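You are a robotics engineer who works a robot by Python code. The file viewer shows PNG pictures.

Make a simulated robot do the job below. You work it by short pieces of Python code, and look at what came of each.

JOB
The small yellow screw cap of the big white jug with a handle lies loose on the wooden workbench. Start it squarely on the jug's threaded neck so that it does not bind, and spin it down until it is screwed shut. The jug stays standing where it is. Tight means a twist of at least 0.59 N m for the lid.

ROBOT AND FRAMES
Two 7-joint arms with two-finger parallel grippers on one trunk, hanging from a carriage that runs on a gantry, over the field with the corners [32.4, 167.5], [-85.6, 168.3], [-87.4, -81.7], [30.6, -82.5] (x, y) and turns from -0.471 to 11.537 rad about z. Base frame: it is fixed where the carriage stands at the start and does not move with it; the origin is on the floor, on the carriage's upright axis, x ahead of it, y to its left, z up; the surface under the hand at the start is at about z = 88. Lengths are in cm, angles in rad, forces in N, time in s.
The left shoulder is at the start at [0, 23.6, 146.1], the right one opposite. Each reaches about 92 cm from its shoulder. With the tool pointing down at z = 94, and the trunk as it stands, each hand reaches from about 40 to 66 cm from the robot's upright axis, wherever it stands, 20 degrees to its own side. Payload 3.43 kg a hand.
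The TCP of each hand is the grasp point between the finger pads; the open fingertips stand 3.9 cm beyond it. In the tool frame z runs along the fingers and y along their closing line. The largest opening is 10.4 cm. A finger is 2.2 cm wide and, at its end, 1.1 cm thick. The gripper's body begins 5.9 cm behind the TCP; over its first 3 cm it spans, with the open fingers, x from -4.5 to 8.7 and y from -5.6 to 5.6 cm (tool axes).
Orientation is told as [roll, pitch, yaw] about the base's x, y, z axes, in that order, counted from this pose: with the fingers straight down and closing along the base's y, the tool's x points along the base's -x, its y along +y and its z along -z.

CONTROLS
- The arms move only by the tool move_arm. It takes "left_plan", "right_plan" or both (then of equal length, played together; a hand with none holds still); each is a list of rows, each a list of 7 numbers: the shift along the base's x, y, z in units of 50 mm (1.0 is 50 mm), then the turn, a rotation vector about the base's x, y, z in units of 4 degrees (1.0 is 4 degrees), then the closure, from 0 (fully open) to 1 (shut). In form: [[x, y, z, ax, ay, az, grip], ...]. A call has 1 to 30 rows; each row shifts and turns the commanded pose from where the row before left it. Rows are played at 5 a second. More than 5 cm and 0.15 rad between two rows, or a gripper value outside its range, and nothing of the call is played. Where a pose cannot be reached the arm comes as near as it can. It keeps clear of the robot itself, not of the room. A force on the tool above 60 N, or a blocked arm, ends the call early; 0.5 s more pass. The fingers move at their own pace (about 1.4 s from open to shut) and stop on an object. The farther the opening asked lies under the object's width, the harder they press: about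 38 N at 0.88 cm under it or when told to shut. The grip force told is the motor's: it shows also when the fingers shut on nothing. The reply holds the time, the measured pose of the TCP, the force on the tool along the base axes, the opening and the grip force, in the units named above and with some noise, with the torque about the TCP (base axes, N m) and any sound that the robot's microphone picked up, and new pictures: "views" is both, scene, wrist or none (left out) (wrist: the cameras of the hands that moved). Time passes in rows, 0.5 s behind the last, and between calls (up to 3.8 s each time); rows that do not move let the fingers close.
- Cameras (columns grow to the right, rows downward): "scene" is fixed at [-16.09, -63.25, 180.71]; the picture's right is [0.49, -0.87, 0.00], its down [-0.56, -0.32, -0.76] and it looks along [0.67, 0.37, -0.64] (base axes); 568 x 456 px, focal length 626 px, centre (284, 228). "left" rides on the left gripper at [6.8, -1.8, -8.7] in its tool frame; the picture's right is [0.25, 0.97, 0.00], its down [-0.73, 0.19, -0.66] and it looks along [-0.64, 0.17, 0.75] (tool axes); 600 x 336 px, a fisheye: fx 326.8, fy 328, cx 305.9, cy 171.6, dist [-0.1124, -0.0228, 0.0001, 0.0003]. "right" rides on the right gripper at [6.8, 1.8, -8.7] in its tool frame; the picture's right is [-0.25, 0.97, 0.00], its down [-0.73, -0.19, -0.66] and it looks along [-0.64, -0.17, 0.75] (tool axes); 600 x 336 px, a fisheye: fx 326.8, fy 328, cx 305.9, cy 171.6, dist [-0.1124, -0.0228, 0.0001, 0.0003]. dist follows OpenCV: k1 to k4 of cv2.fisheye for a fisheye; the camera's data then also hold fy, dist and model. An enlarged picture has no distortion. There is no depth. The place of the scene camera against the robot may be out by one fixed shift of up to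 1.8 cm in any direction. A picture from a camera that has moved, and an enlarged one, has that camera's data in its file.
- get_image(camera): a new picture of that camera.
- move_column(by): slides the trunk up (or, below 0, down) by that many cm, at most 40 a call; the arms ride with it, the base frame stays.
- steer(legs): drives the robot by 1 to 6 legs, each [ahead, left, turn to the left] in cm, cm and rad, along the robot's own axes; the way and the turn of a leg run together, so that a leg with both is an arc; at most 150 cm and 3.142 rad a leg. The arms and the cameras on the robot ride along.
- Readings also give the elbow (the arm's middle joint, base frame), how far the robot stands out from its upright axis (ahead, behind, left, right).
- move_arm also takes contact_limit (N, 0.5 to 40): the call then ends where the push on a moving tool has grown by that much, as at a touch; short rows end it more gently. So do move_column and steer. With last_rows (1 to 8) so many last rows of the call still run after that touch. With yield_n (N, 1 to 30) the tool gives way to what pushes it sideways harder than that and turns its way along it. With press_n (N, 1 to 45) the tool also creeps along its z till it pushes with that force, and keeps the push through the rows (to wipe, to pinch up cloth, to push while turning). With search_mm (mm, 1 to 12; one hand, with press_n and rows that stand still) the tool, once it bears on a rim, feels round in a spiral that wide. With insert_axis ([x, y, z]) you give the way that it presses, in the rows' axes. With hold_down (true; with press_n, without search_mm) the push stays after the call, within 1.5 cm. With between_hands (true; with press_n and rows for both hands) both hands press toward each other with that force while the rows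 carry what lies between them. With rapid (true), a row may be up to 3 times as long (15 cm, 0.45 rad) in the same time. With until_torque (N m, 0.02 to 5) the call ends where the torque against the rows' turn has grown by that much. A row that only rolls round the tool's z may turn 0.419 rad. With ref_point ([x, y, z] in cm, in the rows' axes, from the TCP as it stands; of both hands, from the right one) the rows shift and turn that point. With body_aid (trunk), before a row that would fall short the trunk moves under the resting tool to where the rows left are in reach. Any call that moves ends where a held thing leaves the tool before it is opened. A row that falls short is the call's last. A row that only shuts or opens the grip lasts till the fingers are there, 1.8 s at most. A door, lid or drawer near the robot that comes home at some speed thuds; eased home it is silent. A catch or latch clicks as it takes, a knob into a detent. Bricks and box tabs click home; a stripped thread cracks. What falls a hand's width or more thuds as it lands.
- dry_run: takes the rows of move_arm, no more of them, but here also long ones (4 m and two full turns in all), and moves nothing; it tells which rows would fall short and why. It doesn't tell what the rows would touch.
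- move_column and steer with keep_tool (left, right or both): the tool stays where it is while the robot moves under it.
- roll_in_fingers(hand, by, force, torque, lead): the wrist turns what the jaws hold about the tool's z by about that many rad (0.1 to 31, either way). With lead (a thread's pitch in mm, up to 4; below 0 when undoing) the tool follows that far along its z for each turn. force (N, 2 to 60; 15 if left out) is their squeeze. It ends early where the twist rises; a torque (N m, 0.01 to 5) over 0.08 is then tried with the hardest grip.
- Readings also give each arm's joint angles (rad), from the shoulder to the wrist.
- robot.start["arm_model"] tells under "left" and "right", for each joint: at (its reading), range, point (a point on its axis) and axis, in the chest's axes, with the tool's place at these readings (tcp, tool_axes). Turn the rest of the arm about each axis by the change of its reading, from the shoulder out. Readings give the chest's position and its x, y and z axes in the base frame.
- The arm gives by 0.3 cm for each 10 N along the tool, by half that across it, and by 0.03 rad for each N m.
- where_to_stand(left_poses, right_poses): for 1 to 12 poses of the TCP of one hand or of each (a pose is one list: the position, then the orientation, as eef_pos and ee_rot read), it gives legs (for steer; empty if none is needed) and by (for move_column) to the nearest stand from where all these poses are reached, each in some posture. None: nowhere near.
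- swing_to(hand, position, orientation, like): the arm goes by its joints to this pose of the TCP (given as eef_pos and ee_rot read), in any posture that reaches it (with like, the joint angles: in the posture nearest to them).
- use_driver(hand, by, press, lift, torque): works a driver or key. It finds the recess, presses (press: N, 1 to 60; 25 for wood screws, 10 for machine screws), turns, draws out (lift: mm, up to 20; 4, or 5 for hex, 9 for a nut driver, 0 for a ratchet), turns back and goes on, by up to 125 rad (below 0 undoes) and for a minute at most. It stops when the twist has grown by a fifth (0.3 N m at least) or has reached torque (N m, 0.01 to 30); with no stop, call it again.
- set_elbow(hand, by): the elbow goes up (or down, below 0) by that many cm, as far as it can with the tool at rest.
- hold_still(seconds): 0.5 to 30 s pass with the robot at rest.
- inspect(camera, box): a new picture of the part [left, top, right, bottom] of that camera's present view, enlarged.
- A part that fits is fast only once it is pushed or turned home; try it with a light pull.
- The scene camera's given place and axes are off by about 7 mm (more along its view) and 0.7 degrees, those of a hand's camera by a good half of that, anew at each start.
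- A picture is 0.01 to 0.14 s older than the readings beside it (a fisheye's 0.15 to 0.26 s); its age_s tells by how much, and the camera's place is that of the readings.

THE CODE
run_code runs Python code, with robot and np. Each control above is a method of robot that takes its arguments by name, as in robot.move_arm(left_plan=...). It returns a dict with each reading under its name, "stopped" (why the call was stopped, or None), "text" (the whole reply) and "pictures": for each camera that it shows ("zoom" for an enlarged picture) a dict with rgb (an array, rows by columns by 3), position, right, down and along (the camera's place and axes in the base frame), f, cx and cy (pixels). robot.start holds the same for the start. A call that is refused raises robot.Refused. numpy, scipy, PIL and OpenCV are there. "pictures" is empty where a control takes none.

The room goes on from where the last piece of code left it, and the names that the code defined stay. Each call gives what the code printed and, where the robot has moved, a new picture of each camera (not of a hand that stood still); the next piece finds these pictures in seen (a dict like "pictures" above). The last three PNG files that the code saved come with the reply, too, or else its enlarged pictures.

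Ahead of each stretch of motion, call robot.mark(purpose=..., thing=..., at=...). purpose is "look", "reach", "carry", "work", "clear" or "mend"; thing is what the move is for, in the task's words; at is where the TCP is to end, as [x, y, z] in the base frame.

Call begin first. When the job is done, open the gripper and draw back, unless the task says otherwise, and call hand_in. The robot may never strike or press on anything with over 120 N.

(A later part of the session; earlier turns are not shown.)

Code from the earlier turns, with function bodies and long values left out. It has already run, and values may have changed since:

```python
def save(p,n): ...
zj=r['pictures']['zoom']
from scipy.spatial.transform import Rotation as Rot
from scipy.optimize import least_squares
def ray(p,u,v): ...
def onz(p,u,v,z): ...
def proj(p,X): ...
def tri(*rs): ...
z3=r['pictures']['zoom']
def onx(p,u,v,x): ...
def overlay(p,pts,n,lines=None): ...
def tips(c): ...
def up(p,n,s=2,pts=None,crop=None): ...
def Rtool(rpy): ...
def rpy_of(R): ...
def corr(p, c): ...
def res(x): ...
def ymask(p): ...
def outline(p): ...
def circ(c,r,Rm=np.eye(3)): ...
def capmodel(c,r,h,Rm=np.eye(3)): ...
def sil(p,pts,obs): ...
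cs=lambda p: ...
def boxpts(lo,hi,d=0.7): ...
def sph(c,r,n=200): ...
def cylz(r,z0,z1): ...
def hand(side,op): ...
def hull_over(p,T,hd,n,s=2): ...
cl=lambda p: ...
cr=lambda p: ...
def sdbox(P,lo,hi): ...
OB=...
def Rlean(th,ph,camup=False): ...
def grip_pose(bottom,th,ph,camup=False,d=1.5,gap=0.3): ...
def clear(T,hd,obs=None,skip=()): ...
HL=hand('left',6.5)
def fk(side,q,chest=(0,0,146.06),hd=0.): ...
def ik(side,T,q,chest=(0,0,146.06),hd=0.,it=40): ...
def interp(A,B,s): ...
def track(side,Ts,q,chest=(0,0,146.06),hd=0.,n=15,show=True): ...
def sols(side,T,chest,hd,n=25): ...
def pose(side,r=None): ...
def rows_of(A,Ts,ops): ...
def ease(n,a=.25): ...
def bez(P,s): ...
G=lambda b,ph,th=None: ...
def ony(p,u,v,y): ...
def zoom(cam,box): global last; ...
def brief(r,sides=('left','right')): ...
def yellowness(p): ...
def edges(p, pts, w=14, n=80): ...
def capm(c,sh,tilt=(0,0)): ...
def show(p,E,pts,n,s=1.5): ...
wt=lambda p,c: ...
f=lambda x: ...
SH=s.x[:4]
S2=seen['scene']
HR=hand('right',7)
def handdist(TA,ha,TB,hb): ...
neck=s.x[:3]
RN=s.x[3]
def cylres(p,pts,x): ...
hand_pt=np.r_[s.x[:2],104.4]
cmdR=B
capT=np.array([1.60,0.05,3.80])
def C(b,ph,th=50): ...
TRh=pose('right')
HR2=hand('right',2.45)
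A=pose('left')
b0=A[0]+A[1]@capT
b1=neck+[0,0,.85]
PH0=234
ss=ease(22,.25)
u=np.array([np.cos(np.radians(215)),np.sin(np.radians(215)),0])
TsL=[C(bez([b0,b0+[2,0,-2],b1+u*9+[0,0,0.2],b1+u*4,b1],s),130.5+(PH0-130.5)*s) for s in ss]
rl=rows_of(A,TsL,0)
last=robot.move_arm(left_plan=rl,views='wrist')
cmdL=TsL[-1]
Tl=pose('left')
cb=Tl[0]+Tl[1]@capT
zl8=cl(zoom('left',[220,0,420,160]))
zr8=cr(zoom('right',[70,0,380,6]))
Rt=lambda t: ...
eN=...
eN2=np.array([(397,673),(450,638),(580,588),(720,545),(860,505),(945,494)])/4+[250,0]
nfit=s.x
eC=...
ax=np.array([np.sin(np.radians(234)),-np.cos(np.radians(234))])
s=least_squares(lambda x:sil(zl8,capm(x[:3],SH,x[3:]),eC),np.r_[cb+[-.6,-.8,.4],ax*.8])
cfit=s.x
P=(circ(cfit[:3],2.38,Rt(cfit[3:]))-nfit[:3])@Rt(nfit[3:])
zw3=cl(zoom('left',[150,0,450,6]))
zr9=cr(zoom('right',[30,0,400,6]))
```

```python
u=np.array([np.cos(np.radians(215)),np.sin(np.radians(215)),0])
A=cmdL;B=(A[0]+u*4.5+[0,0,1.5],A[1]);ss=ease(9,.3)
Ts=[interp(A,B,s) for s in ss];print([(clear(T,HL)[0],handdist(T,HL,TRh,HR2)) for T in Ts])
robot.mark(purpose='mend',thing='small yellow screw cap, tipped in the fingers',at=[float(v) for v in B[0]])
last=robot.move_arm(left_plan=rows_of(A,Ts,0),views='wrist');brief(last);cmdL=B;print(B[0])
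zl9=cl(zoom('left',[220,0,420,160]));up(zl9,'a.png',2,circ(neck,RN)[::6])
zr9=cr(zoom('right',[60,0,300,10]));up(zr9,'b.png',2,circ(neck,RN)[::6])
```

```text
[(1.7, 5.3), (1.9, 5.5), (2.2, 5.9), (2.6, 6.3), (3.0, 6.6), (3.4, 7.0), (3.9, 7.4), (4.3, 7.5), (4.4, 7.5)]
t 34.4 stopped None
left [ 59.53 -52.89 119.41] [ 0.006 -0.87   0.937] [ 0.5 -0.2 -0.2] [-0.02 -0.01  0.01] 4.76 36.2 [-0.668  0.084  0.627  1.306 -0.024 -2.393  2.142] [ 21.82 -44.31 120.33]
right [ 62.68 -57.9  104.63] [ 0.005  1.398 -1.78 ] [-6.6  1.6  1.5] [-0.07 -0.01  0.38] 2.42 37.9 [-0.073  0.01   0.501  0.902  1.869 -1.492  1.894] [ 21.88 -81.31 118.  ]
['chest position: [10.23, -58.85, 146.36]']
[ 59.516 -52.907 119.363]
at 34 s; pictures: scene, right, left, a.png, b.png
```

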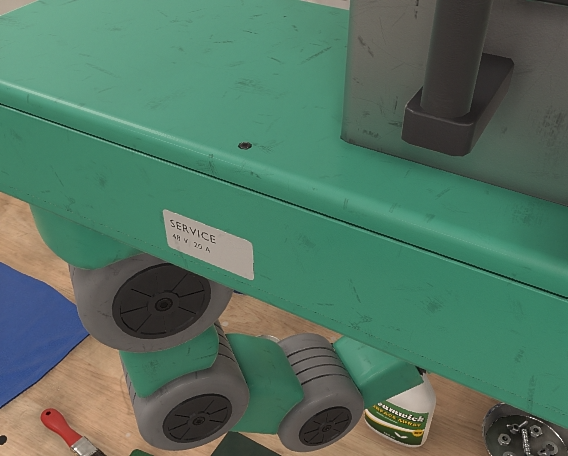

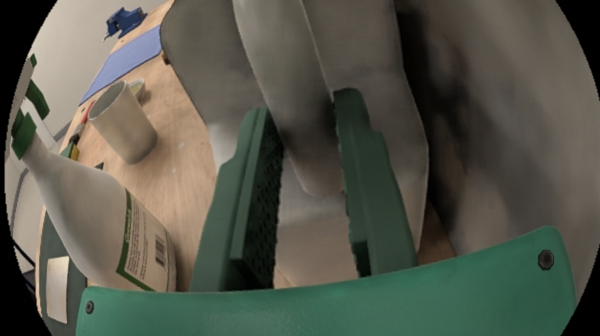

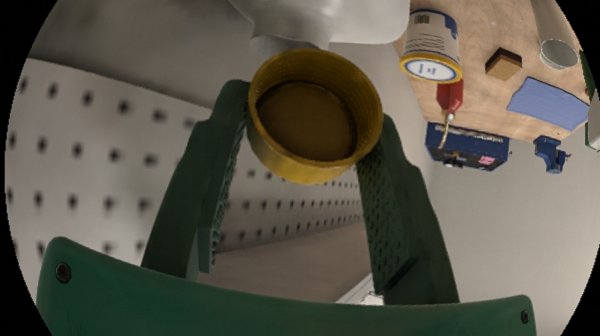

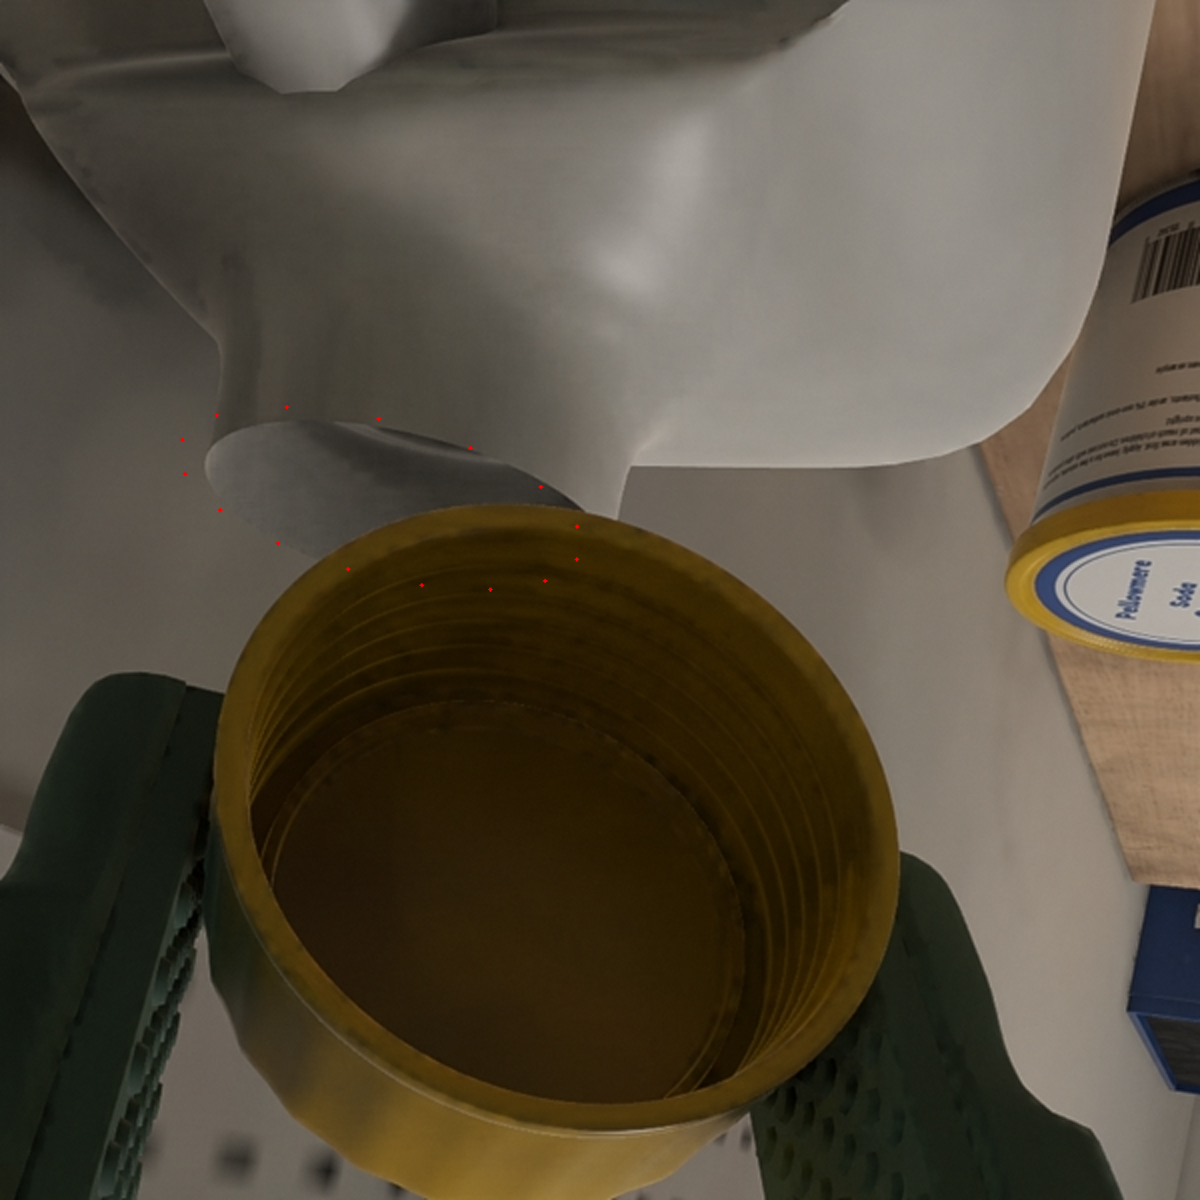

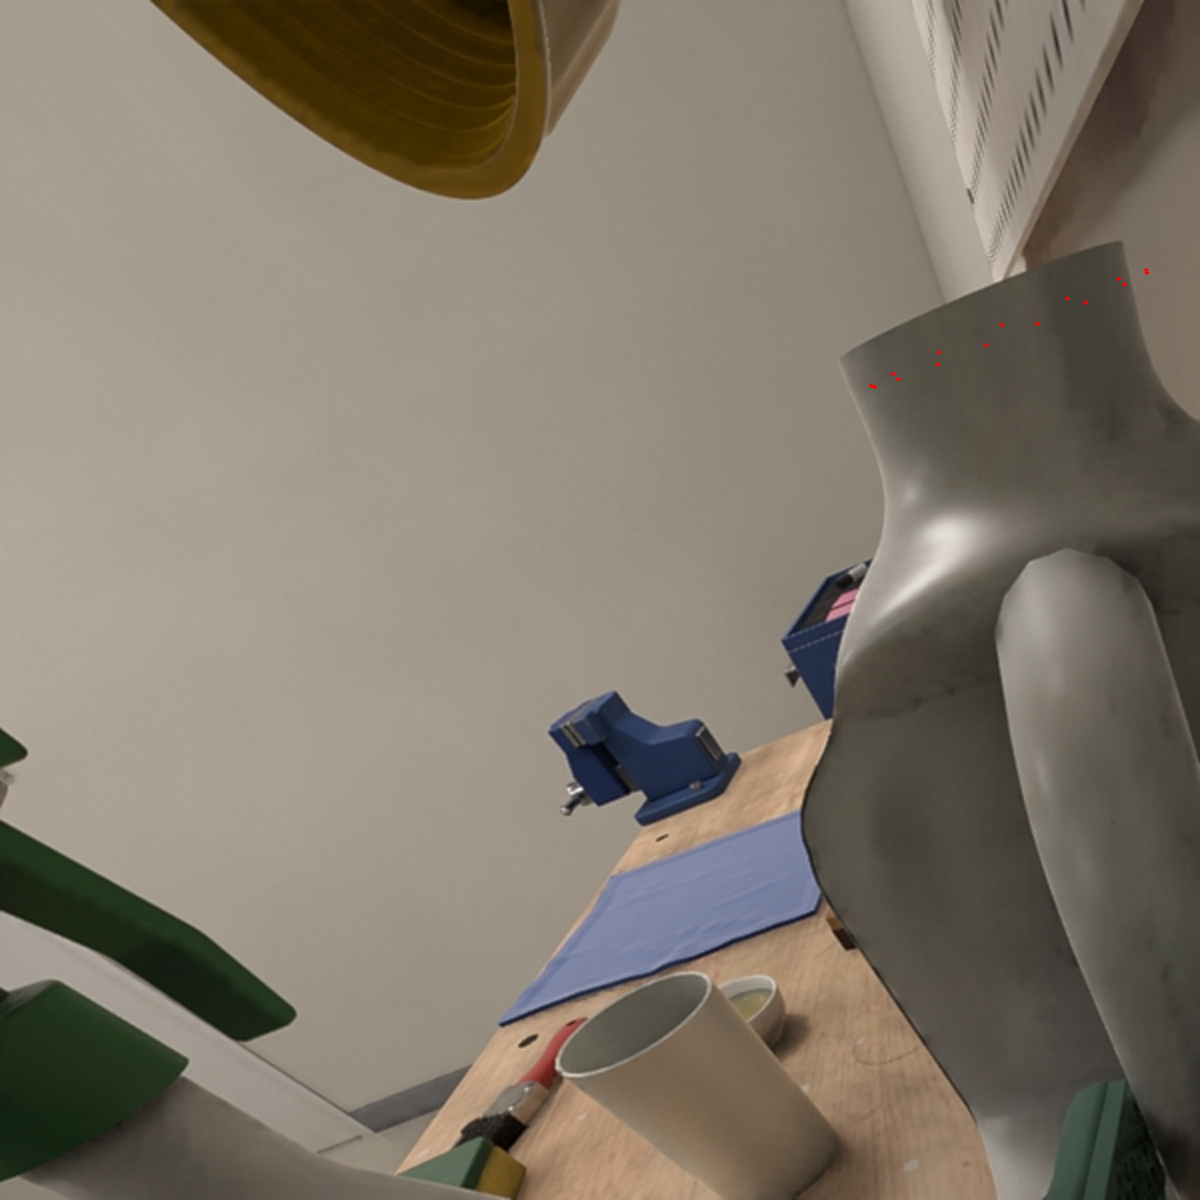

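```python
Tl=pose('left')
eC=np.array([(215,770),(232,670),(290,583),(390,522),(500,504),(630,523),(750,583),(840,675),(890,790),(899,890),(870,990),(800,1075),(700,1150),(400,1183),(295,1120),(235,1040),(208,940)])/2
s=least_squares(lambda x:sil(zl9,capm(x[:3],SH,x[3:]),eC),np.r_[cfit[:3]+[-3.3,-1.8,.3],ax*1.2],loss='soft_l1');cfit=s.x
bT=Tl[1].T@(cfit[:3]-Tl[0]);nT=Tl[1].T@Rt(cfit[3:])[:,2];print('cap in tool',bT,nT,np.degrees(np.arctan2(-nT[0],-nT[2])),np.abs(s.fun).mean())
zt=cl(zoom('left',[390,0,480,90]));up(zt,'a.png',2)
S2c=cs(S2)
up(cs(z3),'b.png',5,crop=[370,25,500,175])
zcup=cl(zoom('left',[510,0,590,80]));up(zcup,'c.png',1)
```

```text
cap in tool [1.805 0.094 1.205] [-0.87  -0.013  0.493] 119.50907809906188 0.777369100226119
at 34 s; pictures: a.png, b.png, c.png
```

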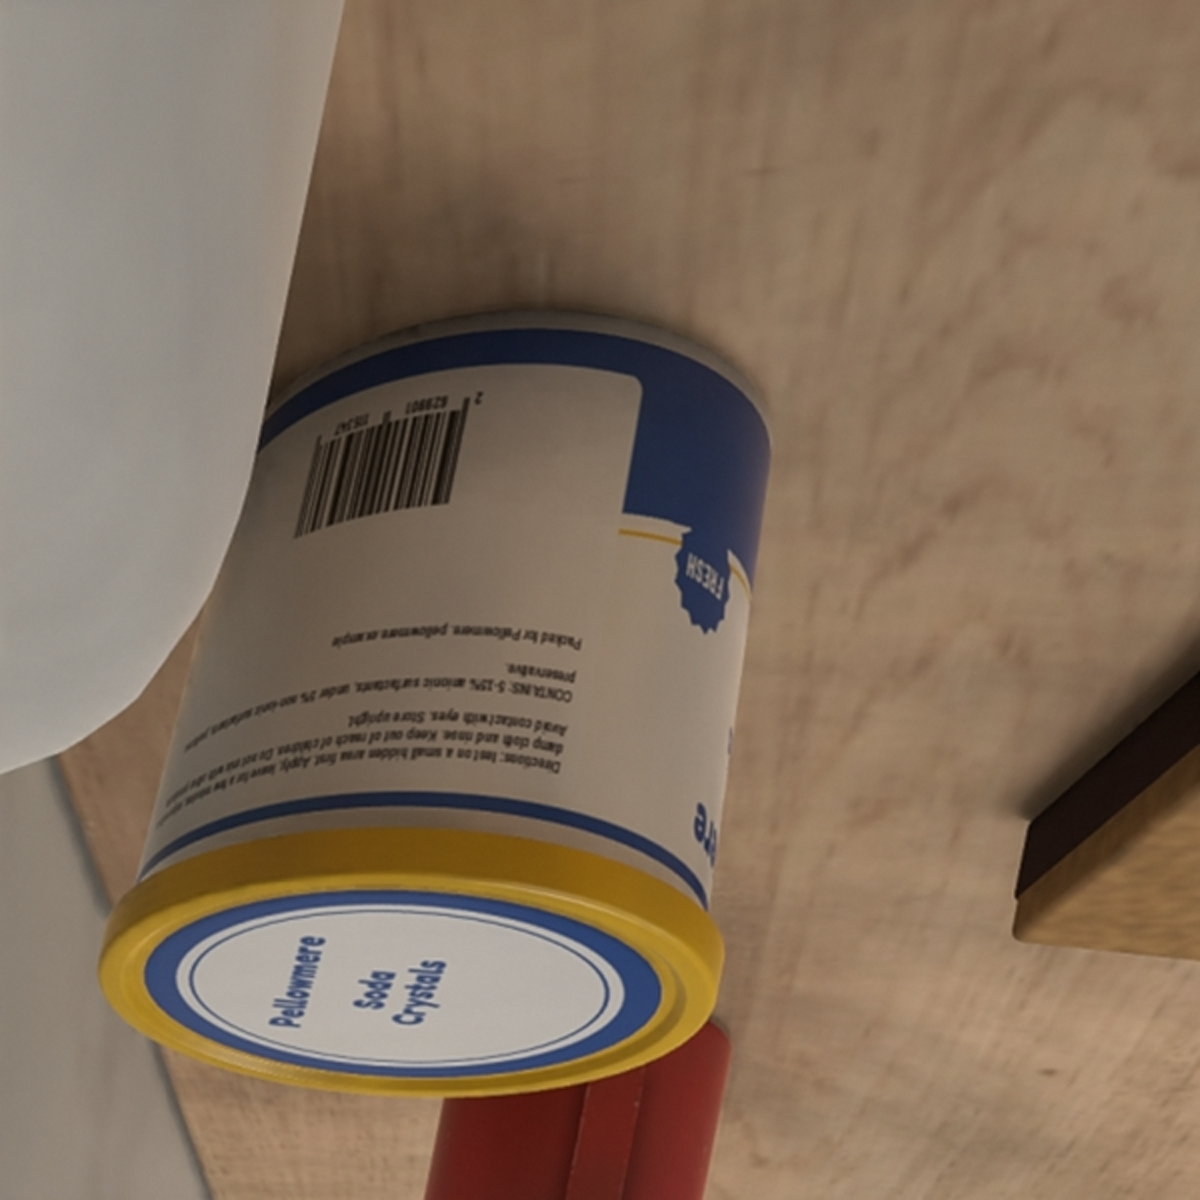

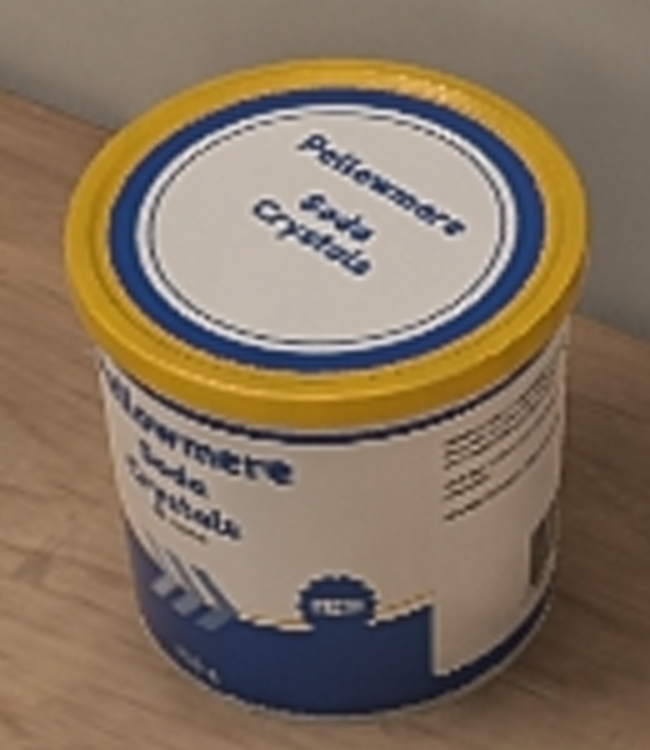

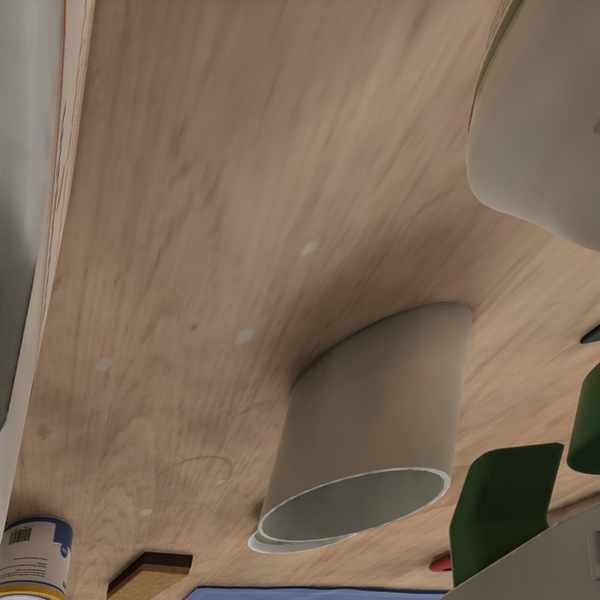

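```python
e1=np.array([(145,975),(662,992),(400,890),(420,1078),(200,920),(600,935),(230,1040),(600,1050)])/2
e2=np.array([(107,235),(547,225),(330,88),(325,372),(170,132),(485,128),(170,330),(485,325)])/5+[370,25]
s=least_squares(lambda x:np.r_[sil(zt,circ(x[:3],x[3]),e1)/2,sil(cs(z3),circ(x[:3],x[3]),e2)],[61,-10,100,4.5]);print('tub',s.x,np.abs(s.fun).mean());tub=s.x[:3]
print('cup',tri(ray(zcup,354,505),ray(S2c,264,354)), 'nozzle',tri(ray(zcup,490,550),ray(cs(zj),135,297)))
OB.update(cup=([34,-31,88],[43,-22,99]),bowl=([28,-16.5,88],[37,-7.5,92.5]),block=([38,-4,88],[49,8,91]),tub=(tub-[5.5,5.5,14],tub+[5.5,5.5,0]),neck=([62,-51,110],[66.5,-46.5,114.8]),oil=([50,14,88],[62,32,108]))
def arm_clear(q,chest,hd):
    pts=fk('left',q,chest,hd)[2];P=np.r_[np.linspace(pts[3],pts[4],8),np.linspace(pts[4],pts[5],16)]
    return min((round(float(sdbox(P,*b).min()-5.2),1),n) for n,b in OB.items())
chest=np.array(last['chest position']);hd=0.008;qL=np.array(last['left_joint angles'])
lowT=bT+2.38*np.array([nT[2],0,-nT[0]]);print('low rim in tool',lowT)
def setpose(th,ph,dz):
    R=Rlean(th,ph);fw=-np.array([np.cos(np.radians(ph)),np.sin(np.radians(ph)),0]);return tub+fw*1.8+[0,0,dz]-R@lowT,R
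for th in (90,100):
  for ph in (150,165,180):
    T=setpose(th,ph,0);print(th,ph,T[0],clear(T,HL,skip=('fing',)))
    q=track('left',[C([55,-35,116],190,55),C([56,-18,110],ph,75),T],qL,chest,hd);print(arm_clear(q,chest,hd))
    track('left',[G(tub,ph,62)],q,chest,hd)
for th in (55,60,65,70):
  for dz in (2.4,.5,-.9):
    print(th,dz,[(ph,clear(G(neck+[0,0,dz],ph,th),HL,{k:v for k,v in OB.items() if k!='neck'},skip=('fing',))[0::2],handdist(G(neck+[0,0,dz],ph,th),HL,TRh,HR2)) for ph in (145,160,180,210,225,235)])
```

```text
tub [60.933 -9.694 98.586  4.844] 1.5262150242658559
cup (array([ 38.504, -28.001,  98.513]), [np.float64(0.340787376937574), np.float64(0.3407873769375617)]) nozzle (array([ 43.851, -45.717, 111.142]), [np.float64(0.23475091191236344), np.float64(0.23475091191233244)])
low rim in tool [2.977 0.094 3.276]
90 150 [ 59.608  -9.037 101.563] (0.4, 'body', 'tub')
left [-0.134 -0.69   0.524  2.228  0.108 -1.343  0.67 ] err 0.0 elbow [  0.8 -34.1 117.3] wrist [ 35.5 -38.5 131.8]
left [ 0.852 -0.255  0.329  1.681  1.808 -1.732 -0.811] err 0.0 elbow [ 10.6 -34.6 114.9] wrist [ 35.2  -6.1 118.1]
left [ 0.865  0.296  0.043  0.914  2.137 -1.685 -1.382] err 0.0 elbow [ 18.8 -24.8 116.9] wrist [ 41.    1.7 101.6]
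(5.4, 'block')
left [ 0.833  0.131  0.209  1.211  1.573 -1.651 -0.994] err 0.0 elbow [ 17.4 -27.  116.3] wrist [ 42.5   1.  111.9]
90 165 [ 59.483  -9.402 101.563] (0.8, 'body', 'tub')
left [-0.134 -0.69   0.524  2.228  0.108 -1.343  0.67 ] err 0.0 elbow [  0.8 -34.1 117.3] wrist [ 35.5 -38.5 131.8]
left [ 0.791 -0.418  0.281  1.887  1.568 -1.345 -0.859] err 0.0 elbow [  6.5 -38.9 115.1] wrist [ 32.8 -11.8 118.1]
left [ 0.822  0.083  0.041  1.192  2.067 -1.307 -1.491] err 0.0 elbow [ 14.8 -30.  114.7] wrist [ 38.8  -3.9 101.6]
(4.6, 'bowl')
left [ 0.79  -0.041  0.204  1.427  1.393 -1.339 -0.918] err 0.0 elbow [ 14.  -31.2 114.9] wrist [ 40.3  -4.2 111.9]
90 180 [ 59.457  -9.788 101.563] (1.9, 'body', 'tub')
left [-0.134 -0.69   0.524  2.228  0.108 -1.343  0.67 ] err 0.0 elbow [  0.8 -34.1 117.3] wrist [ 35.5 -38.5 131.8]
left [ 0.656 -0.548  0.232  2.04   1.252 -0.907 -0.812] err 0.0 elbow [  2.3 -41.3 116. ] wrist [ 32.  -18.1 118.1]
left [ 0.731 -0.044 -0.017  1.401  2.053 -0.894 -1.672] err 0.0 elbow [ 11.5 -33.9 113.8] wrist [ 38.   -9.8 101.6]
(2.9, 'cup')
left [ 0.705 -0.165  0.179  1.592  1.134 -1.006 -0.77 ] err 0.0 elbow [ 11.  -34.4 114.3] wrist [ 39.6  -9.7 111.9]
100 150 [ 59.203  -8.804 100.949] (-0.1, 'body', 'tub')
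left [-0.134 -0.69   0.524  2.228  0.108 -1.343  0.67 ] err 0.0 elbow [  0.8 -34.1 117.3] wrist [ 35.5 -38.5 131.8]
left [ 0.852 -0.255  0.329  1.681  1.808 -1.732 -0.811] err 0.0 elbow [ 10.6 -34.6 114.9] wrist [ 35.2  -6.1 118.1]
left [ 0.868  0.454 -0.054  0.676  2.378 -1.82  -1.517] err 0.0 elbow [ 20.8 -22.3 118.4] wrist [40.9  1.8 97.2]
(1.0, 'block')
left [ 0.833  0.128  0.215  1.207  1.573 -1.651 -0.995] err 0.0 elbow [ 17.4 -27.  116.4] wrist [ 42.5   1.  111.9]
100 165 [ 59.032  -9.281 100.949] (0.6, 'body', 'tub')
left [-0.134 -0.69   0.524  2.228  0.108 -1.343  0.67 ] err 0.0 elbow [  0.8 -34.1 117.3] wrist [ 35.5 -38.5 131.8]
left [ 0.791 -0.418  0.281  1.887  1.568 -1.345 -0.859] err 0.0 elbow [  6.5 -38.9 115.1] wrist [ 32.8 -11.8 118.1]
left [ 0.825  0.184 -0.031  1.027  2.346 -1.436 -1.659] err 0.0 elbow [ 16.2 -28.5 115.1] wrist [38.6 -3.8 97.2]
(0.8, 'bowl')
left [ 0.79  -0.04   0.204  1.427  1.393 -1.339 -0.918] err 0.0 elbow [ 14.  -31.2 114.9] wrist [ 40.3  -4.2 111.9]
100 180 [ 58.99   -9.788 100.949] (0.0, 'wrist', 'bowl')
left [-0.134 -0.69   0.524  2.228  0.108 -1.343  0.67 ] err 0.0 elbow [  0.8 -34.1 117.3] wrist [ 35.5 -38.5 131.8]
left [ 0.656 -0.548  0.232  2.04   1.252 -0.907 -0.812] err 0.0 elbow [  2.3 -41.3 116. ] wrist [ 32.  -18.1 118.1]
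left [ 0.733  0.044 -0.088  1.258  2.414 -1.055 -1.92 ] err 0.0 elbow [ 12.8 -32.7 113.9] wrist [37.9 -9.8 97.2]
(-0.4, 'bowl')
left [ 0.705 -0.16   0.169  1.597  1.133 -1.007 -0.768] err 0.0 elbow [ 11.  -34.4 114.3] wrist [ 39.6  -9.7 111.9]
55 2.4 [(145, (-0.2, 'shelf'), 10.9), (160, (0.1, 'shelf'), 10.9), (180, (1.0, 'shelf'), 10.9), (210, (1.1, 'shelf'), 9.6), (225, (1.6, 'shelf'), 7.5), (235, (2.2, 'shelf'), 5.1)]
55 0.5 [(145, (0.9, 'shelf'), 9.0), (160, (1.6, 'shelf'), 9.0), (180, (2.3, 'shelf'), 9.1), (210, (2.3, 'shelf'), 8.5), (225, (2.6, 'shelf'), 6.8), (235, (3.0, 'shelf'), 4.4)]
55 -0.9 [(145, (1.9, 'shelf'), 7.7), (160, (2.8, 'shelf'), 7.6), (180, (2.9, 'sprayhead'), 7.7), (210, (3.5, 'shelf'), 7.3), (225, (3.7, 'shelf'), 5.8), (235, (4.1, 'shelf'), 4.1)]
60 2.4 [(145, (0.3, 'shelf'), 10.9), (160, (1.0, 'shelf'), 10.9), (180, (1.9, 'shelf'), 10.9), (210, (2.0, 'shelf'), 8.9), (225, (2.5, 'shelf'), 7.0), (235, (3.0, 'shelf'), 4.6)]
60 0.5 [(145, (1.9, 'shelf'), 9.0), (160, (2.6, 'shelf'), 9.0), (180, (2.9, 'sprayhead'), 9.1), (210, (3.2, 'shelf'), 7.3), (225, (3.5, 'shelf'), 5.8), (235, (3.9, 'shelf'), 4.1)]
60 -0.9 [(145, (3.0, 'shelf'), 7.7), (160, (2.9, 'sprayhead'), 7.6), (180, (2.7, 'sprayhead'), 7.7), (210, (4.4, 'shelf'), 6.2), (225, (4.6, 'shelf'), 4.4), (235, (4.7, 'peg'), 3.9)]
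65 2.4 [(145, (1.2, 'shelf'), 10.9), (160, (1.9, 'shelf'), 10.9), (180, (2.8, 'shelf'), 10.9), (210, (2.9, 'shelf'), 7.7), (225, (3.4, 'shelf'), 6.3), (235, (3.9, 'shelf'), 4.1)]
65 0.5 [(145, (2.8, 'shelf'), 9.0), (160, (2.9, 'sprayhead'), 9.0), (180, (2.7, 'sprayhead'), 9.1), (210, (4.1, 'shelf'), 6.2), (225, (4.4, 'shelf'), 4.5), (235, (4.8, 'shelf'), 4.0)]
65 -0.9 [(145, (4.0, 'shelf'), 7.6), (160, (2.8, 'sprayhead'), 7.6), (180, (2.7, 'sprayhead'), 7.7), (210, (4.8, 'jug'), 5.3), (225, (4.9, 'jug'), 3.1), (235, (5.0, 'peg'), 2.6)]
70 2.4 [(145, (2.1, 'shelf'), 10.9), (160, (2.8, 'shelf'), 10.9), (180, (2.9, 'sprayhead'), 10.9), (210, (3.8, 'shelf'), 6.6), (225, (4.3, 'shelf'), 5.0), (235, (4.7, 'shelf'), 4.0)]
70 0.5 [(145, (3.8, 'shelf'), 9.0), (160, (2.9, 'sprayhead'), 9.0), (180, (2.8, 'sprayhead'), 9.1), (210, (4.8, 'sprayhead'), 5.2), (225, (5.4, 'shelf'), 3.2), (235, (5.3, 'peg'), 2.7)]
70 -0.9 [(145, (3.5, 'jug'), 7.6), (160, (2.5, 'sprayhead'), 7.6), (180, (2.2, 'sprayhead'), 7.7), (210, (3.7, 'sprayhead'), 4.5), (225, (4.2, 'jug'), 1.8), (235, (4.5, 'jug'), 1.3)]
at 34 s; pictures: none, as the robot has not moved
```

```python
sm=lambda x:(lambda t:t*t*(3-2*t))(np.clip(x,0,1))
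PHT=170
A=cmdL;B=setpose(90,PHT,1.5)
ss=ease(24,.25)
Ts=[(bez([A[0],[54,-46,121],[55,-20,122],B[0]+[0,0,9],B[0]],s),Rlean(50+40*sm((s-.3)/.7),234+(PHT-234)*sm(s/.85))) for s in ss]
HLc=dict(hand('left',4.76));HLc['conn']=HR['conn'];HLc['cap']=(capm(cfit[:3],SH,cfit[3:])[::5]-Tl[0])@Tl[1]
q=qL.copy()
for T in Ts:
    q,e=ik('left',T,q,chest,hd);print(T[0].round(1),clear(T,HLc),arm_clear(q,chest,hd),handdist(T,HLc,TRh,HR2),q[4:].round(2))
rl=rows_of(A,Ts,0);print(max(np.linalg.norm(r[3:6]) for r in rl)*np.radians(4),max(np.linalg.norm(r[:3]) for r in rl)*5)
BR=(cmdR[0]+[-.35,0,0],cmdR[1]);rr=rows_of(cmdR,[interp(cmdR,BR,min(1,(i+1)/3)) for i in range(24)],3.4)
print(robot.dry_run(left_plan=rl,right_plan=rr)['text'])
```

```text
[ 59.4 -52.7 119.4] (1.3, 'cap', 'neck') (7.0, 'sprayhead') 7.7 [-0.03 -2.39  2.14]
[ 59.  -52.1 119.5] (1.5, 'fing', 'neck') (7.2, 'sprayhead') 8.3 [-0.03 -2.39  2.13]
[ 58.4 -51.  119.7] (1.6, 'fing', 'neck') (7.4, 'sprayhead') 9.4 [-0.03 -2.38  2.09]
[ 57.7 -49.3 119.9] (1.8, 'fing', 'neck') (7.8, 'sprayhead') 11.1 [-0.05 -2.35  2.02]
[ 57.1 -46.9 120.1] (2.0, 'fing', 'neck') (8.4, 'sprayhead') 12.6 [-0.07 -2.28  1.91]
[ 56.6 -44.1 120.2] (1.8, 'body', 'shelf') (9.1, 'sprayhead') 14.3 [-0.09 -2.18  1.76]
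[ 56.3 -41.1 120.2] (2.5, 'body', 'shelf') (9.8, 'sprayhead') 16.0 [-0.1  -2.05  1.59]
[ 56.1 -37.9 120.1] (3.3, 'body', 'shelf') (10.5, 'sprayhead') 17.9 [-0.08 -1.91  1.39]
[ 56.  -34.7 119.8] (4.0, 'body', 'shelf') (11.1, 'sprayhead') 20.0 [-0.04 -1.74  1.18]
[ 56.  -31.5 119.3] (4.9, 'body', 'shelf') (12.0, 'sprayhead') 22.3 [ 0.02 -1.55  0.94]
[ 56.2 -28.3 118.7] (5.9, 'body', 'shelf') (13.1, 'sprayhead') 24.6 [ 0.12 -1.36  0.67]
[ 56.4 -25.3 117.9] (6.7, 'conn', 'shelf') (14.6, 'sprayhead') 26.8 [ 0.28 -1.19  0.37]
[ 56.7 -22.4 117. ] (7.5, 'conn', 'shelf') (16.4, 'sprayhead') 29.0 [ 0.52 -1.07  0.05]
[ 57.1 -19.8 115.8] (8.4, 'conn', 'shelf') (17.3, 'cup') 31.0 [ 0.79 -1.01 -0.27]
[ 57.5 -17.4 114.6] (9.2, 'fing', 'peg') (15.4, 'cup') 32.8 [ 1.06 -1.01 -0.55]
[ 57.9 -15.3 113.2] (9.1, 'fing', 'peg') (13.2, 'cup') 34.4 [ 1.3  -1.04 -0.77]
[ 58.3 -13.5 111.6] (8.7, 'fing', 'wall') (11.3, 'cup') 35.8 [ 1.5  -1.08 -0.95]
[ 58.7 -12.  110. ] (7.2, 'cam', 'tub') (9.7, 'cup') 37.0 [ 1.67 -1.11 -1.1 ]
[ 59.  -10.9 108.2] (5.4, 'cam', 'tub') (8.3, 'cup') 38.0 [ 1.8  -1.13 -1.23]
[ 59.2 -10.1 106.6] (4.4, 'cam', 'tub') (7.2, 'cup') 38.7 [ 1.89 -1.14 -1.34]
[ 59.4  -9.7 105.1] (3.5, 'cap', 'tub') (6.4, 'cup') 39.1 [ 1.96 -1.15 -1.41]
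[ 59.4  -9.6 104. ] (2.5, 'cap', 'tub') (5.8, 'cup') 39.3 [ 2.   -1.16 -1.46]
[ 59.5  -9.5 103.3] (1.8, 'cap', 'tub') (5.5, 'cup') 39.4 [ 2.02 -1.16 -1.49]
[ 59.5  -9.5 103.1] (1.5, 'cap', 'tub') (5.4, 'cup') 39.4 [ 2.02 -1.17 -1.49]
0.1154654159610827 3.260174455462208
every row is in reach
at 34 s; pictures: scene
```

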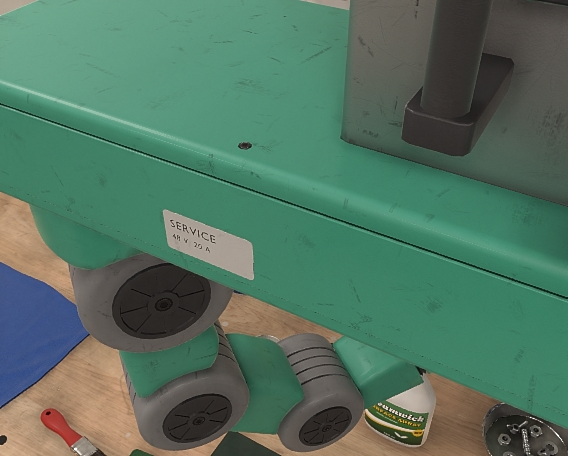

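```python
Ts=[(bez([A[0],[50,-49,121],[53,-20,122],B[0]+[0,0,9],B[0]],s),Rlean(50+40*sm((s-.3)/.7),234+(PHT-234)*sm(s/.85))) for s in ss]
q=qL.copy();cc=[]
for T in Ts:
    q,e=ik('left',T,q,chest,hd);cc.append(min(clear(T,HLc)[0],arm_clear(q,chest,hd)[0]))
print(cc);rl=rows_of(A,Ts,0)
if min(cc[3:-3])>2.5 and 'every row' in robot.dry_run(left_plan=rl,right_plan=rr)['text']:
    robot.mark(purpose='mend',thing='small yellow screw cap, set down to grip it level again',at=[float(v) for v in setpose(90,PHT,0)[0]])
    last=robot.move_arm(left_plan=rl,right_plan=rr,views='both');brief(last);cmdL=B;cmdR=BR
    zt2=cl(zoom('left',[130,0,480,200]));up(zt2,'a.png',2,circ(tub,5.7)[::3])
```

```text
[1.4, 1.7, 1.8, 2.0, 2.8, 3.5, 4.5, 4.5, 4.0, 4.3, 7.0, 8.4, 8.9, 9.6, 10.1, 9.3, 9.1, 7.5, 5.6, 4.5, 3.5, 2.5, 1.8, 1.5]
at 34 s; pictures: none, as the robot has not moved
```

```python
print([clear(T,HLc) for T in Ts[:7]])
if 'every row' in robot.dry_run(left_plan=rl,right_plan=rr)['text']:
    robot.mark(purpose='mend',thing='small yellow screw cap, set down to grip it level again',at=[float(v) for v in setpose(90,PHT,0)[0]])
    last=robot.move_arm(left_plan=rl,right_plan=rr,views='both');brief(last);cmdL=B;cmdR=BR
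    zt2=cl(zoom('left',[130,0,480,200]));up(zt2,'a.png',2,circ(tub,5.7)[::3])
```

```text
[(1.4, 'cap', 'neck'), (1.7, 'fing', 'neck'), (1.8, 'fing', 'neck'), (2.0, 'fing', 'neck'), (2.8, 'fing', 'neck'), (3.5, 'fing', 'neck'), (4.5, 'body', 'shelf')]
t 39.9 stopped None
left [ 59.48  -9.45 103.23] [ 0.08  -1.566 -0.251] [ 0.5  0.8 -0.4] [-0.03 -0.01 -0.03] 4.76 36.0 [ 0.799 -0.012  0.073  1.318  2.011 -1.161 -1.482] [ 13.37 -31.98 114.07]
right [ 62.71 -57.93 104.66] [ 0.004  1.397 -1.797] [0.7 0.3 0.3] [0.02 0.02 0.02] 3.43 0.1 [-0.075 -0.024  0.546  0.894  1.862 -1.468  1.888] [ 21.48 -81.47 117.96]
['chest position: [10.5, -58.92, 146.27]']
at 40 s; pictures: scene, right, left, a.png
```

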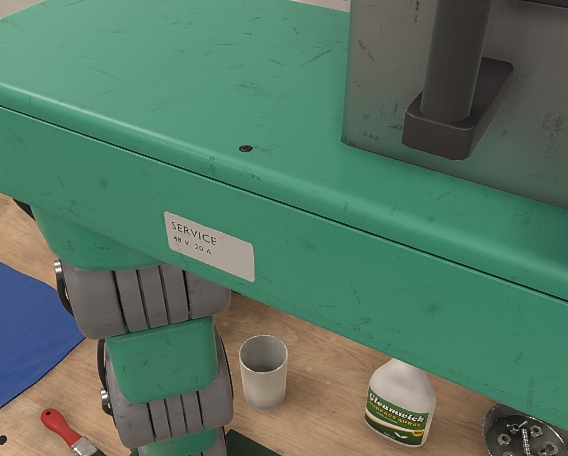

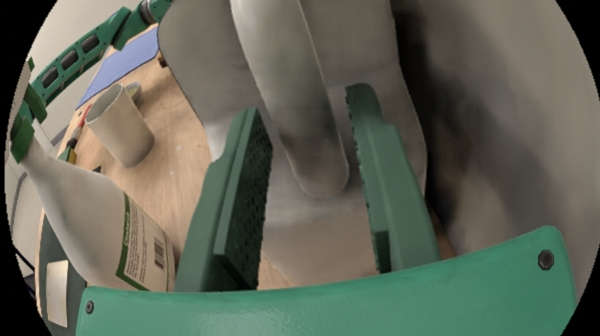

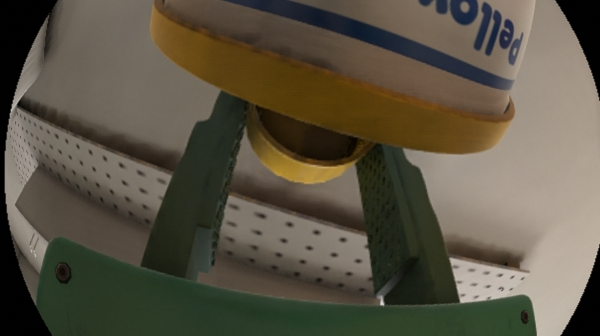

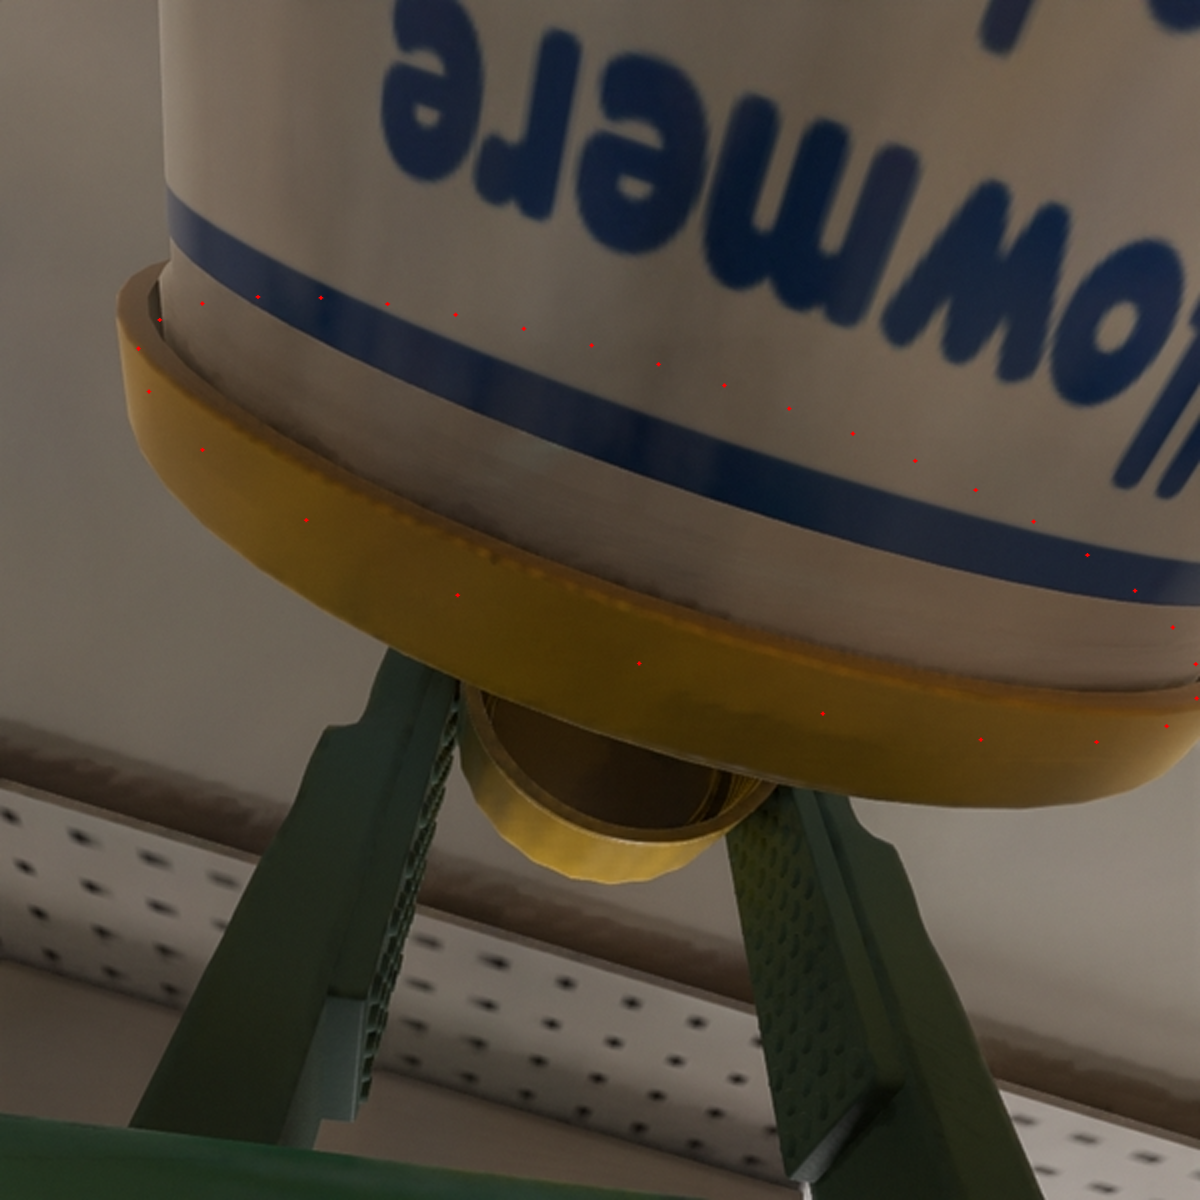

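```python
e=np.array([(130,420),(200,520),(300,598),(450,675),(600,735),(780,785),(1000,808),(1120,790),(1190,750)])/2
s=least_squares(lambda x:sil(zt2,circ(x[:3],5.75),e),tub);print(s.x,np.abs(s.fun).mean());lid=s.x
last=robot.move_arm(left_plan=[[0,0,-.04,0,0,0,1]]*10,contact_limit=2.5,views='wrist');brief(last,['left'])
Tl=pose('left');print('low rim',Tl[0]+Tl[1]@lowT)
```

```text
[60.738 -9.629 98.981] 1.4543979754820193
t 42.1 stopped stopped in row 9 (left hand): the force on the tool changed by as much as was asked; the commanded pose now lies on the row's line, as far along as the tool got
left [ 59.56  -9.53 101.92] [ 0.058 -1.564 -0.229] [-0.7  0.3  0.4] [-0.03 -0.01  0.03] 4.76 35.7 [ 0.798  0.007  0.058  1.281  2.032 -1.164 -1.518] [ 13.69 -31.57 114.13]
['chest position: [10.5, -58.92, 146.26]', "stopped in row 9 (left hand): the force on the tool changed by as much as was asked; the commanded pose now lies on the row's line, as far along as the tool got"]
low rim [62.784 -9.99  98.921]
at 42 s; pictures: scene, left
```

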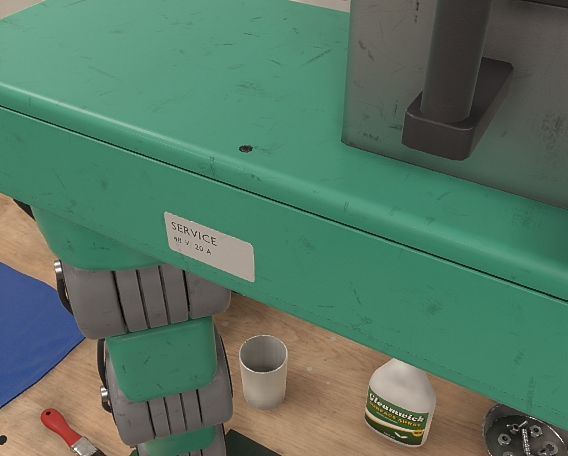

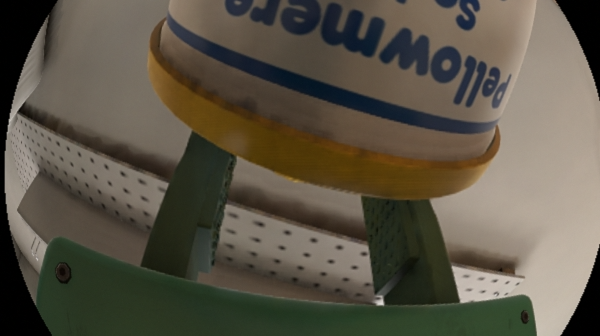

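```python
A=(Tl[0],Rlean(90,PHT));TH=62
cg=np.array([60.7,-9.62,98.9]);B=G(cg+[0,0,.7],PHT,62)
ss=ease(7,.4);tipA=A[0]+A[1]@[0,0,2.7];tipB=B[0]+B[1]@[0,0,2.7]
Ts=[A,A,A]+[((tipA+(tipB-tipA)*s)-interp(A,B,s)[1]@[0,0,2.7],interp(A,B,s)[1]) for s in ss]
last=robot.move_arm(left_plan=rows_of(A,Ts,[4.6,5.2,6]+[6.5]*7),views='wrist');brief(last,['left']);cmdL=B
zg2=cl(zoom('left',[200,0,440,190]));up(zg2,'a.png',2,capm(cg,SH)[::6])
```

```text
t 45.3 stopped None
left [ 58.28  -9.2  103.03] [ 0.003 -1.08  -0.172] [0.2 0.5 0.2] [ 0.    0.03 -0.01] 6.52 0.1 [ 0.775 -0.126  0.246  1.506  1.309 -1.255 -0.845] [ 12.75 -32.84 114.74]
['chest position: [10.5, -58.93, 146.27]']
at 45 s; pictures: scene, left, a.png
```

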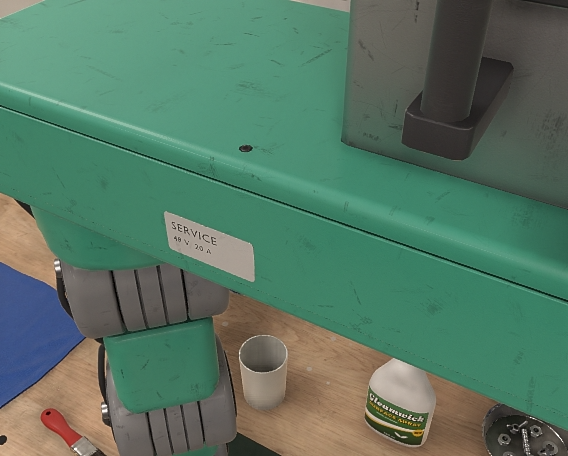

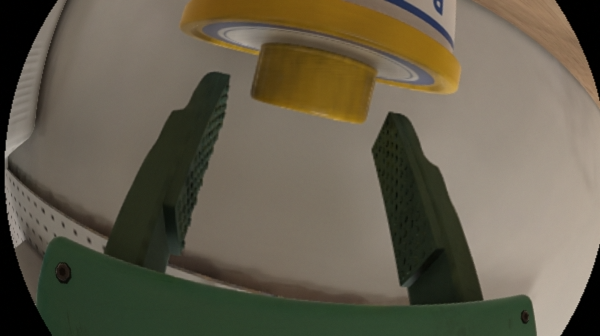

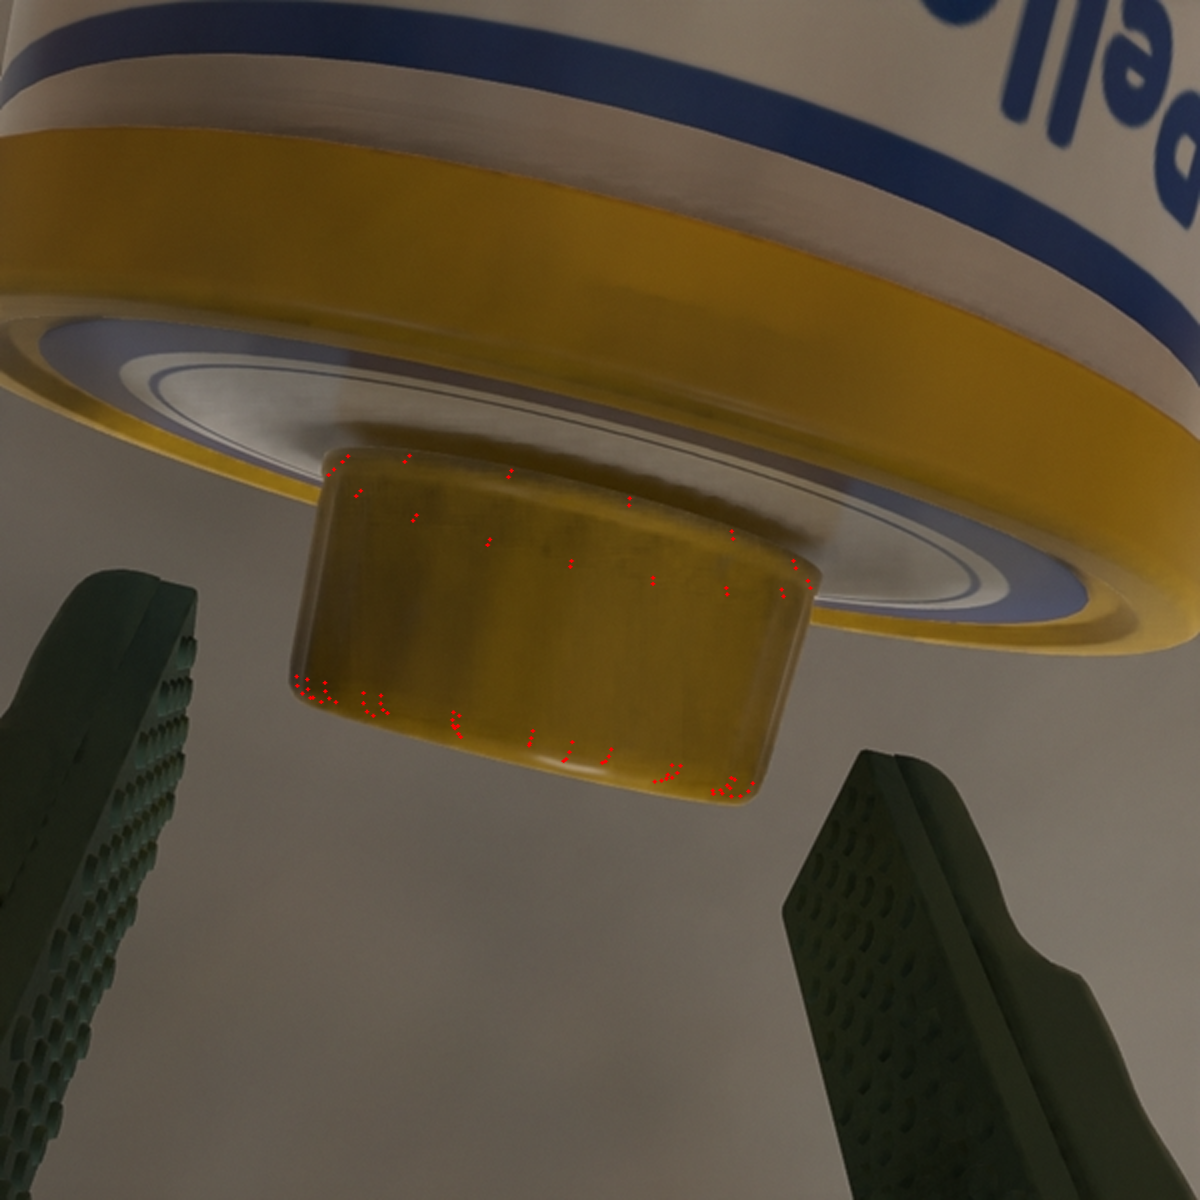

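```python
e=np.array([(324,462),(360,448),(450,452),(560,477),(690,515),(790,553),(822,578),(800,665),(770,770),(748,803),(690,799),(560,773),(420,736),(310,704),(289,680),(304,580)])/2
s=least_squares(lambda x:sil(zg2,capm(x[:3],SH),e),cg);print(s.x,np.abs(s.fun).mean());cg=s.x
GAP=.25
Tl=pose('left');tg=G(cg,PHT,62);B=(cmdL[0]+tg[0]-Tl[0],cmdL[1]);print(tg[0]-Tl[0])
last=robot.move_arm(left_plan=rows_of(cmdL,[interp(cmdL,B,.5),B,B,B,B,B],[6,5.6,5.3,0,0,0]),views='wrist');brief(last,['left']);cmdL=B
Tl=pose('left');zg3=cl(zoom('left',[200,0,440,190]));up(zg3,'a.png',2,capm(cg,SH)[::6])
zr10=cr(zoom('right',[180,0,440,200]));up(zr10,'b.png',2,np.concatenate([circ(hand_pt+[0,0,z],1.18)[::6] for z in(-3,0,2.5)]))
```

```text
[60.206 -9.572 98.959] 0.8138438186228774
[-0.422  0.042 -1.019]
t 47.4 stopped None
left [ 57.86  -9.24 101.69] [ 0.003 -1.079 -0.172] [-0.2 -0.7 -0.8] [0.01 0.   0.01] 4.76 37.5 [ 0.78  -0.127  0.234  1.494  1.318 -1.241 -0.876] [ 12.65 -32.87 114.48]
['chest position: [10.5, -58.92, 146.27]']
at 47 s; pictures: scene, left, a.png, b.png
```

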